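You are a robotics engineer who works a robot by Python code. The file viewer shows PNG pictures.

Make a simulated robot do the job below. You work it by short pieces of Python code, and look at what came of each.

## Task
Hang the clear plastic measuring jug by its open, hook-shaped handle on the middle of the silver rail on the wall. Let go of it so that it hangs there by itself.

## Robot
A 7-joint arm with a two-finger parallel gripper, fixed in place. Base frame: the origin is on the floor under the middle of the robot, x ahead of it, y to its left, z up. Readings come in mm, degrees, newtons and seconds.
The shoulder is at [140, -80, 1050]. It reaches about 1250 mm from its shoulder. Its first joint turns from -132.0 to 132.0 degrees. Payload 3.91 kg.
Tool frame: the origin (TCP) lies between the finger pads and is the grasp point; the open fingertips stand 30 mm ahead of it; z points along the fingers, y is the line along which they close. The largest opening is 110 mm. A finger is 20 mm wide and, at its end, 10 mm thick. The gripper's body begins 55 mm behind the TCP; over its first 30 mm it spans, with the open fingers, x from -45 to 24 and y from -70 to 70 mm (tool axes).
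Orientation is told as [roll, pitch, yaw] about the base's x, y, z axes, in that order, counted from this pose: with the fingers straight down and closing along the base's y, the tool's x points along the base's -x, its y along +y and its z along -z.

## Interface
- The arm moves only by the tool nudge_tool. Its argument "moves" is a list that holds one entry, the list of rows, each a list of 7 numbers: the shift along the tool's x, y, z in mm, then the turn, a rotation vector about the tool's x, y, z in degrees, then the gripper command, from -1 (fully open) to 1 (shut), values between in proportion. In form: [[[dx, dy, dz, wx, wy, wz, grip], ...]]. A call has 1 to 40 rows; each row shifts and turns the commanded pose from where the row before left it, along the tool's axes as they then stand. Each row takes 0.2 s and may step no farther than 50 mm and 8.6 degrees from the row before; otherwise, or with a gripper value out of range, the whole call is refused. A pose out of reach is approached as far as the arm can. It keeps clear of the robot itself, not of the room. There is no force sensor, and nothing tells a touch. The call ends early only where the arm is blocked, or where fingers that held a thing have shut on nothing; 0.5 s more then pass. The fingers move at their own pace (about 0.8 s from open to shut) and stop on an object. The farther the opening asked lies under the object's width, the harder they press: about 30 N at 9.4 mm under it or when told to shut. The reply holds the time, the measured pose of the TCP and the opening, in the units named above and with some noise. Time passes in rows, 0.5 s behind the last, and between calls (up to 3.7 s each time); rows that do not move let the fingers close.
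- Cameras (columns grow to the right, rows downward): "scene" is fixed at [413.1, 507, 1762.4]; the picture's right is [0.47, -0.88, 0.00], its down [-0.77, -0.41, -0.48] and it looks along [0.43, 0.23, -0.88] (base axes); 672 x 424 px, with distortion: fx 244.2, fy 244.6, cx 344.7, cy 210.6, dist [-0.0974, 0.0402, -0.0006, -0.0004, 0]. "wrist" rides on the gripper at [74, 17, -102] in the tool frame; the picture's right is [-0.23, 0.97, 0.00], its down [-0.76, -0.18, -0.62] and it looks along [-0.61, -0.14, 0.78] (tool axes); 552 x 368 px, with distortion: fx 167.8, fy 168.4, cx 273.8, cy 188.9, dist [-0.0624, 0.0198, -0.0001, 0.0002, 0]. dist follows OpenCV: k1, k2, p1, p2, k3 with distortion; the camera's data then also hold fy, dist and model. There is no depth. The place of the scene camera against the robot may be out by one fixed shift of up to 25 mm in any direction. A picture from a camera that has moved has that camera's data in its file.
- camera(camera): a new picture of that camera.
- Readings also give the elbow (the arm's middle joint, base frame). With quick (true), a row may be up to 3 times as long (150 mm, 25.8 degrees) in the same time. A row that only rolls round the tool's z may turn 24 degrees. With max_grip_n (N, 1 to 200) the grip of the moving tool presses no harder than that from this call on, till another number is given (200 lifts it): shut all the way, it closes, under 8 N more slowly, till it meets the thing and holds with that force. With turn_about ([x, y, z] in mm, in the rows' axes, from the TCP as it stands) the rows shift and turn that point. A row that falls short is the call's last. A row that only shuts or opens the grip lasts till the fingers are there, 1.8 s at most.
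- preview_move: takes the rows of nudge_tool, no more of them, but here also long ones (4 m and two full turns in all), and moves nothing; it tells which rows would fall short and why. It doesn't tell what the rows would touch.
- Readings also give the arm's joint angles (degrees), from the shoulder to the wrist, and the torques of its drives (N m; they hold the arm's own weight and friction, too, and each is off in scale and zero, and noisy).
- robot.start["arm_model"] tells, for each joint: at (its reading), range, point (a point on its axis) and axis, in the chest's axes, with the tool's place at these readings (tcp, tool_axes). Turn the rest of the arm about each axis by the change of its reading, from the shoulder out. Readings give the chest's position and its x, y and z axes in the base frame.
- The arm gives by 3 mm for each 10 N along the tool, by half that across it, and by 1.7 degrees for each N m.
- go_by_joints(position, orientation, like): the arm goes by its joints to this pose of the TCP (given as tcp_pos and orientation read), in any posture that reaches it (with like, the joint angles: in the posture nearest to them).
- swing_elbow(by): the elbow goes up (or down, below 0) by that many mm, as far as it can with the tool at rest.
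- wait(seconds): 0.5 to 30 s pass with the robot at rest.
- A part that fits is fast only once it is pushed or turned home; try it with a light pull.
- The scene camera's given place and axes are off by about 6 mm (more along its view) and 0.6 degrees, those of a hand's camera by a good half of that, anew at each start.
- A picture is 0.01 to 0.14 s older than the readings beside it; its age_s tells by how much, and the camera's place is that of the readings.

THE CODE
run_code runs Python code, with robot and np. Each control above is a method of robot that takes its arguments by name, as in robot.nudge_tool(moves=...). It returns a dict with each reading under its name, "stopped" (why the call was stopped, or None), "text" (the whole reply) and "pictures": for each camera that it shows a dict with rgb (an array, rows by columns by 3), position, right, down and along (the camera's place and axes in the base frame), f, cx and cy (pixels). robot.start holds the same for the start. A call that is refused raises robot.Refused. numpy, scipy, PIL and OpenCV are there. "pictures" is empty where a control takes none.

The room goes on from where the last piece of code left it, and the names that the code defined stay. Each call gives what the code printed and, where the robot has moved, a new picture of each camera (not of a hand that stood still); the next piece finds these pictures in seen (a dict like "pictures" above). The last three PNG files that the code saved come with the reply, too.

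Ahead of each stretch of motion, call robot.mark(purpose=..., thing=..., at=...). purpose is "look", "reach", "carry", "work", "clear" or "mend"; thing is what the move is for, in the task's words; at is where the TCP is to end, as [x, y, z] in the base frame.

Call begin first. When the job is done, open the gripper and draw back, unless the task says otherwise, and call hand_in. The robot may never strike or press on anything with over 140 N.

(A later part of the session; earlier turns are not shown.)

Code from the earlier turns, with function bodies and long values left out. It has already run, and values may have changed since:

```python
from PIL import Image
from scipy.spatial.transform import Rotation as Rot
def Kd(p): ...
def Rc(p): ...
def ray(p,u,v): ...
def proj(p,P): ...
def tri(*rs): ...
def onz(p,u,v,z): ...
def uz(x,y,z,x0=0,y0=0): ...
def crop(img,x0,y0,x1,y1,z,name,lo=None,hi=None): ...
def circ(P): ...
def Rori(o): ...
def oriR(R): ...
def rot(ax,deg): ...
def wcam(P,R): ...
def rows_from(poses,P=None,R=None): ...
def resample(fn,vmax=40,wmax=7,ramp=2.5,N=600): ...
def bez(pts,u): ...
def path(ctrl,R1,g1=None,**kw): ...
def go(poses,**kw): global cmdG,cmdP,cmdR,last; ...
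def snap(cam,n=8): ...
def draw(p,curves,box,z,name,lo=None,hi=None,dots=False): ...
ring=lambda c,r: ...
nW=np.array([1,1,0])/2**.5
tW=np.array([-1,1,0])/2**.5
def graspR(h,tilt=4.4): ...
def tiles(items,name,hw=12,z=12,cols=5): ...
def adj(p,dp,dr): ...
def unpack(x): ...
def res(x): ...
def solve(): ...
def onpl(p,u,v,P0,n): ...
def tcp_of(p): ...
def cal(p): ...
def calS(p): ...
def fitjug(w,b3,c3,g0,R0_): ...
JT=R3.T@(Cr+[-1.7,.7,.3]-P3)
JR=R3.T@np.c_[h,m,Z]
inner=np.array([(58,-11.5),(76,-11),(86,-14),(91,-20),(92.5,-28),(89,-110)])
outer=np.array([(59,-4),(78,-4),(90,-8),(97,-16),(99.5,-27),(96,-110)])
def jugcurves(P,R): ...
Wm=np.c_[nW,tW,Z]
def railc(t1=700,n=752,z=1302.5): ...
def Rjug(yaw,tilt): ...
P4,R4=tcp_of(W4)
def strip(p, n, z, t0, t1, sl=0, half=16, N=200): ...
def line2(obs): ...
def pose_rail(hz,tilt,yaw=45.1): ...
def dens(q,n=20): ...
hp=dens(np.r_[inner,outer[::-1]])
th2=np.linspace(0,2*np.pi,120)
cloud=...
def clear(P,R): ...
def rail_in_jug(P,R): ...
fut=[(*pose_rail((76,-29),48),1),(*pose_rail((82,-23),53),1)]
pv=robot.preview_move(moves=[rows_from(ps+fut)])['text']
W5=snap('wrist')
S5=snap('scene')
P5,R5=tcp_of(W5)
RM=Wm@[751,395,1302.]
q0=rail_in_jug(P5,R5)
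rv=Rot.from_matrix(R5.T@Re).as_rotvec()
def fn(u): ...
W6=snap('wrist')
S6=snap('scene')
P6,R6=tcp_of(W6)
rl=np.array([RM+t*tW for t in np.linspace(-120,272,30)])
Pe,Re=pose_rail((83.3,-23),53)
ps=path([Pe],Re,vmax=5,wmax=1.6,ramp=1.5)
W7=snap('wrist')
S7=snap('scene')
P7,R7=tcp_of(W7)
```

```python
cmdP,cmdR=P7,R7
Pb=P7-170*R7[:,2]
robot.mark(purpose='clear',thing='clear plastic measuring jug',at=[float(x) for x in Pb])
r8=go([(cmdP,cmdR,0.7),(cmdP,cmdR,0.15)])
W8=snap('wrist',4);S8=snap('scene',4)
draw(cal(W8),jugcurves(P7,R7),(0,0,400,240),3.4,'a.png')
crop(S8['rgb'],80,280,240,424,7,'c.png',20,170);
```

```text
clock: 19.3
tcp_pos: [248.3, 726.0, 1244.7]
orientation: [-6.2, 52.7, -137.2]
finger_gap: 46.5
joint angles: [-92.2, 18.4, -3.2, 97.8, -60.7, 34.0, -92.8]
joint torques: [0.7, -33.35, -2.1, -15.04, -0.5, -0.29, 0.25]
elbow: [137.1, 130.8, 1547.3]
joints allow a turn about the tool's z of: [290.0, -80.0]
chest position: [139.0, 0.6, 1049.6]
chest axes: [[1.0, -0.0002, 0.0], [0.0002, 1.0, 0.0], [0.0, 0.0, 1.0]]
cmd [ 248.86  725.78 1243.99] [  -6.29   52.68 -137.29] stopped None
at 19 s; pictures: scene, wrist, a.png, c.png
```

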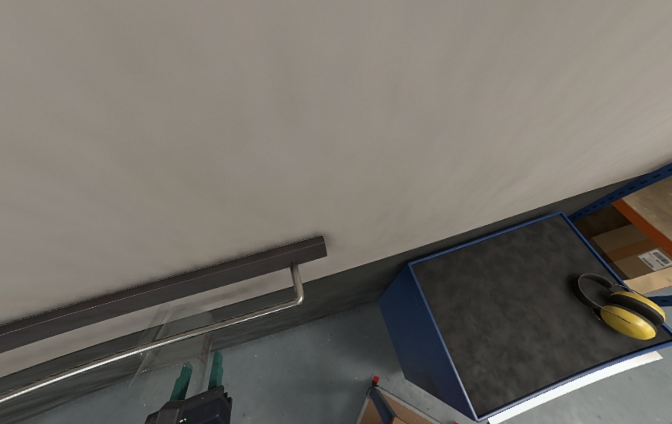

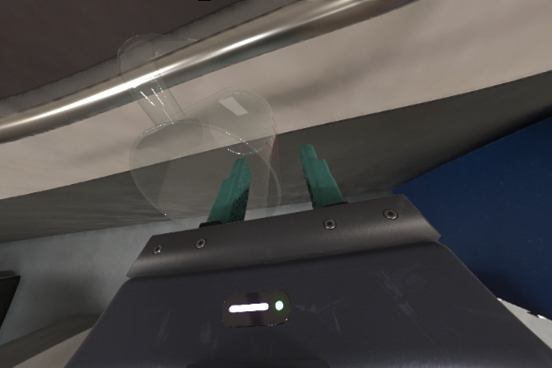

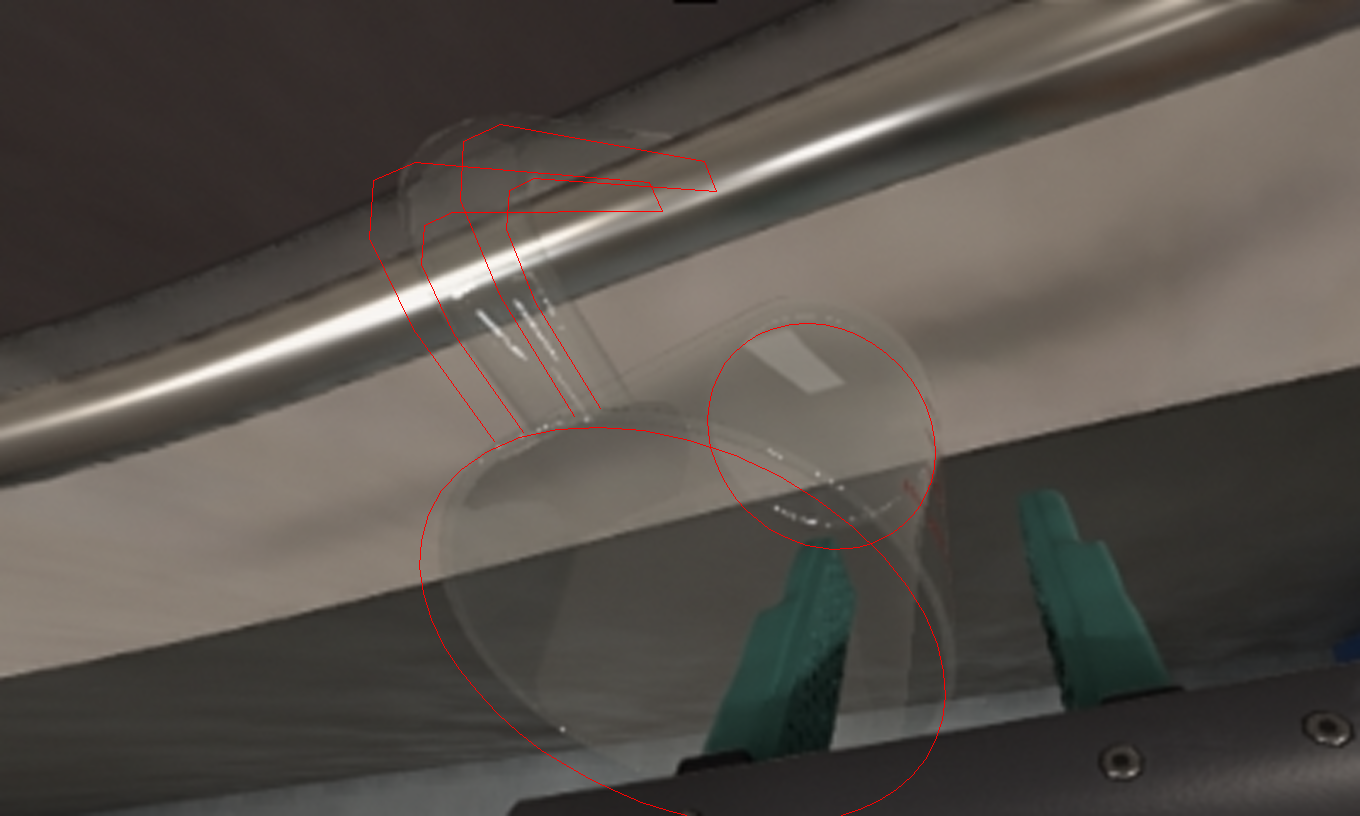

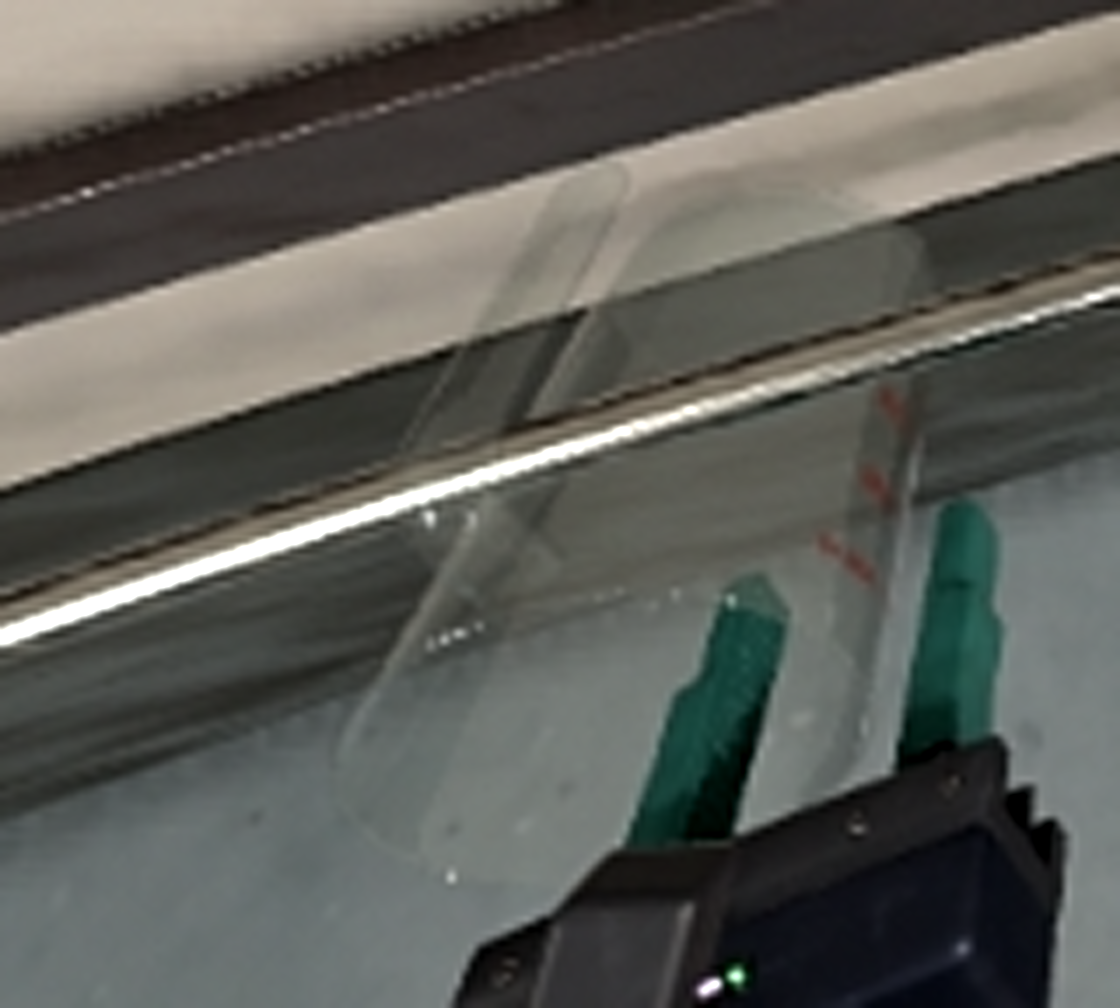

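```python
ps=[(P7-d*R7[:,2],R7,g) for d,g in[(6,.15),(22,.15),(46,.15),(76,.15),(110,-.3),(140,-.8),(162,-1),(170,-1)]]
pv=robot.preview_move(moves=[rows_from(ps)])['text'];print(pv);assert 'every row is in reach' in pv
r9=go(ps)
W9=snap('wrist',4);S9=snap('scene',4)
draw(cal(W9),[np.array([Wm@[751,t,1302]]) for t in(120,396,672)],(0,0,552,240),2.5,'a.png')
crop(S9['rgb'],80,280,240,424,7,'c.png',20,170);
```

```text
every row is in reach
clock: 21.4
tcp_pos: [159.9, 622.4, 1345.8]
orientation: [-5.7, 52.9, -136.6]
finger_gap: 109.6
joint angles: [-96.1, 5.2, 2.4, 103.1, -56.1, 45.9, -96.2]
joint torques: [1.07, -23.8, -1.1, -16.21, -0.5, -0.25, 0.2]
elbow: [128.3, 11.8, 1585.0]
joints allow a turn about the tool's z of: [270.0, -70.0]
chest position: [139.0, 0.6, 1049.6]
chest axes: [[1.0, -0.0002, 0.0], [0.0002, 1.0, 0.0], [0.0, 0.0, 1.0]]
cmd [ 162.77  620.94 1346.44] [  -6.29   52.68 -137.29] stopped None
at 21 s; pictures: scene, wrist, a.png, c.png
```

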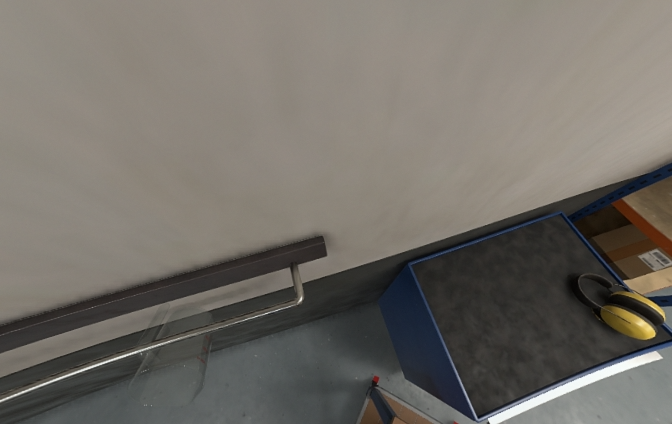

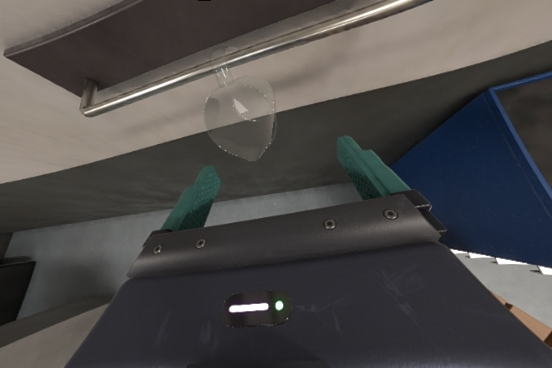

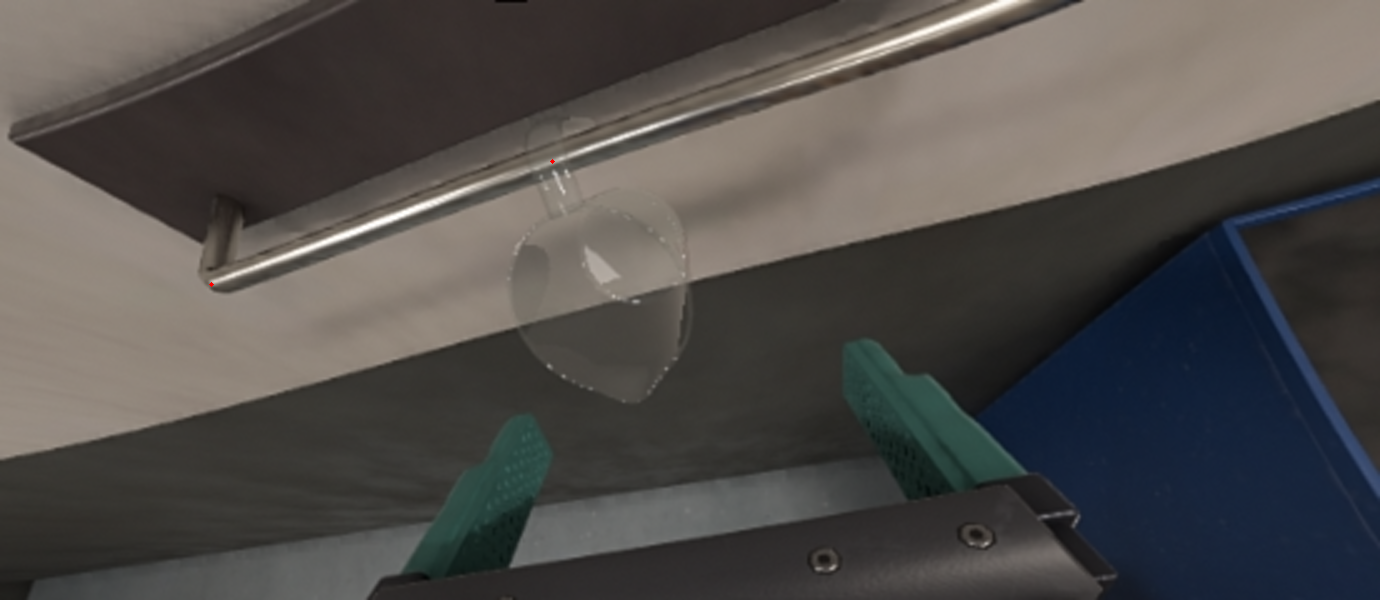

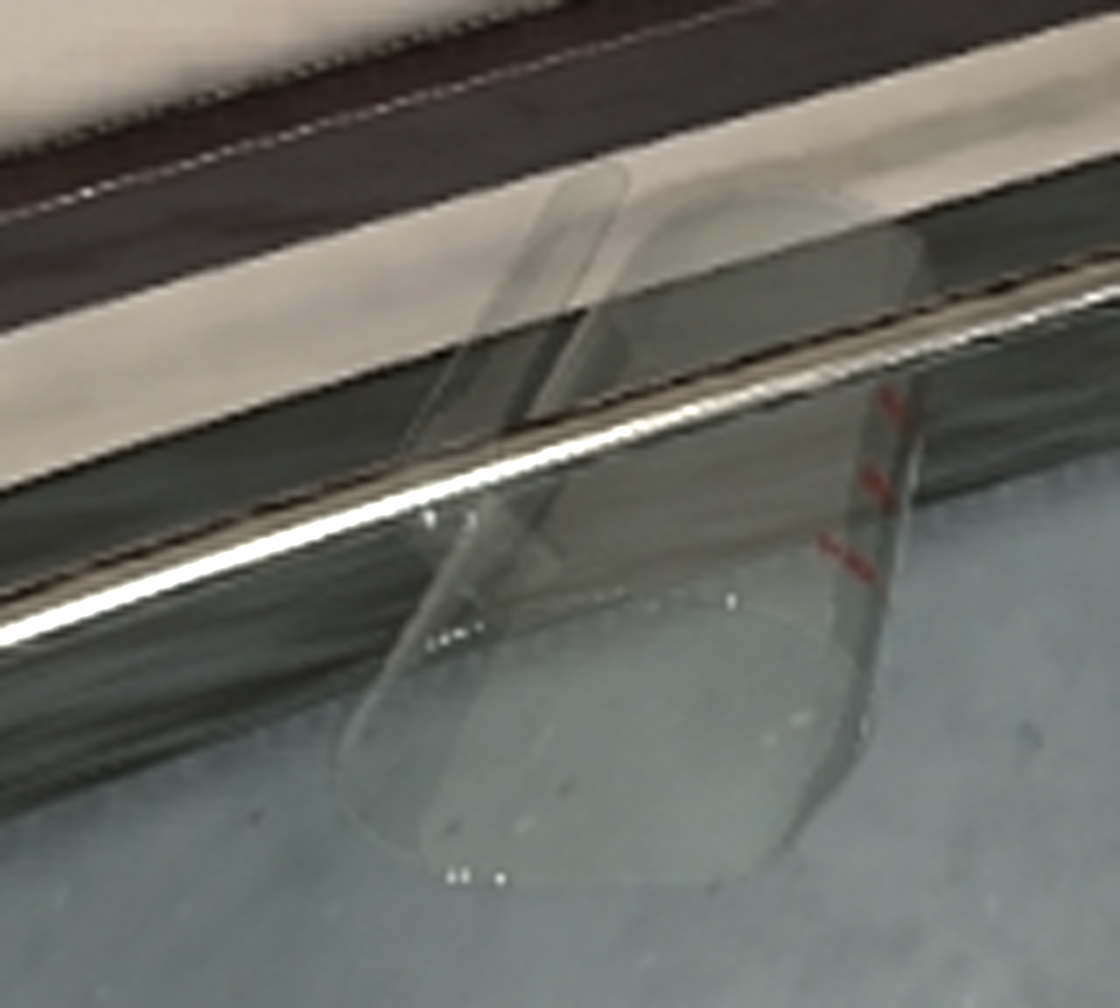

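Request:
hand_in()

```text
Handed in.
```

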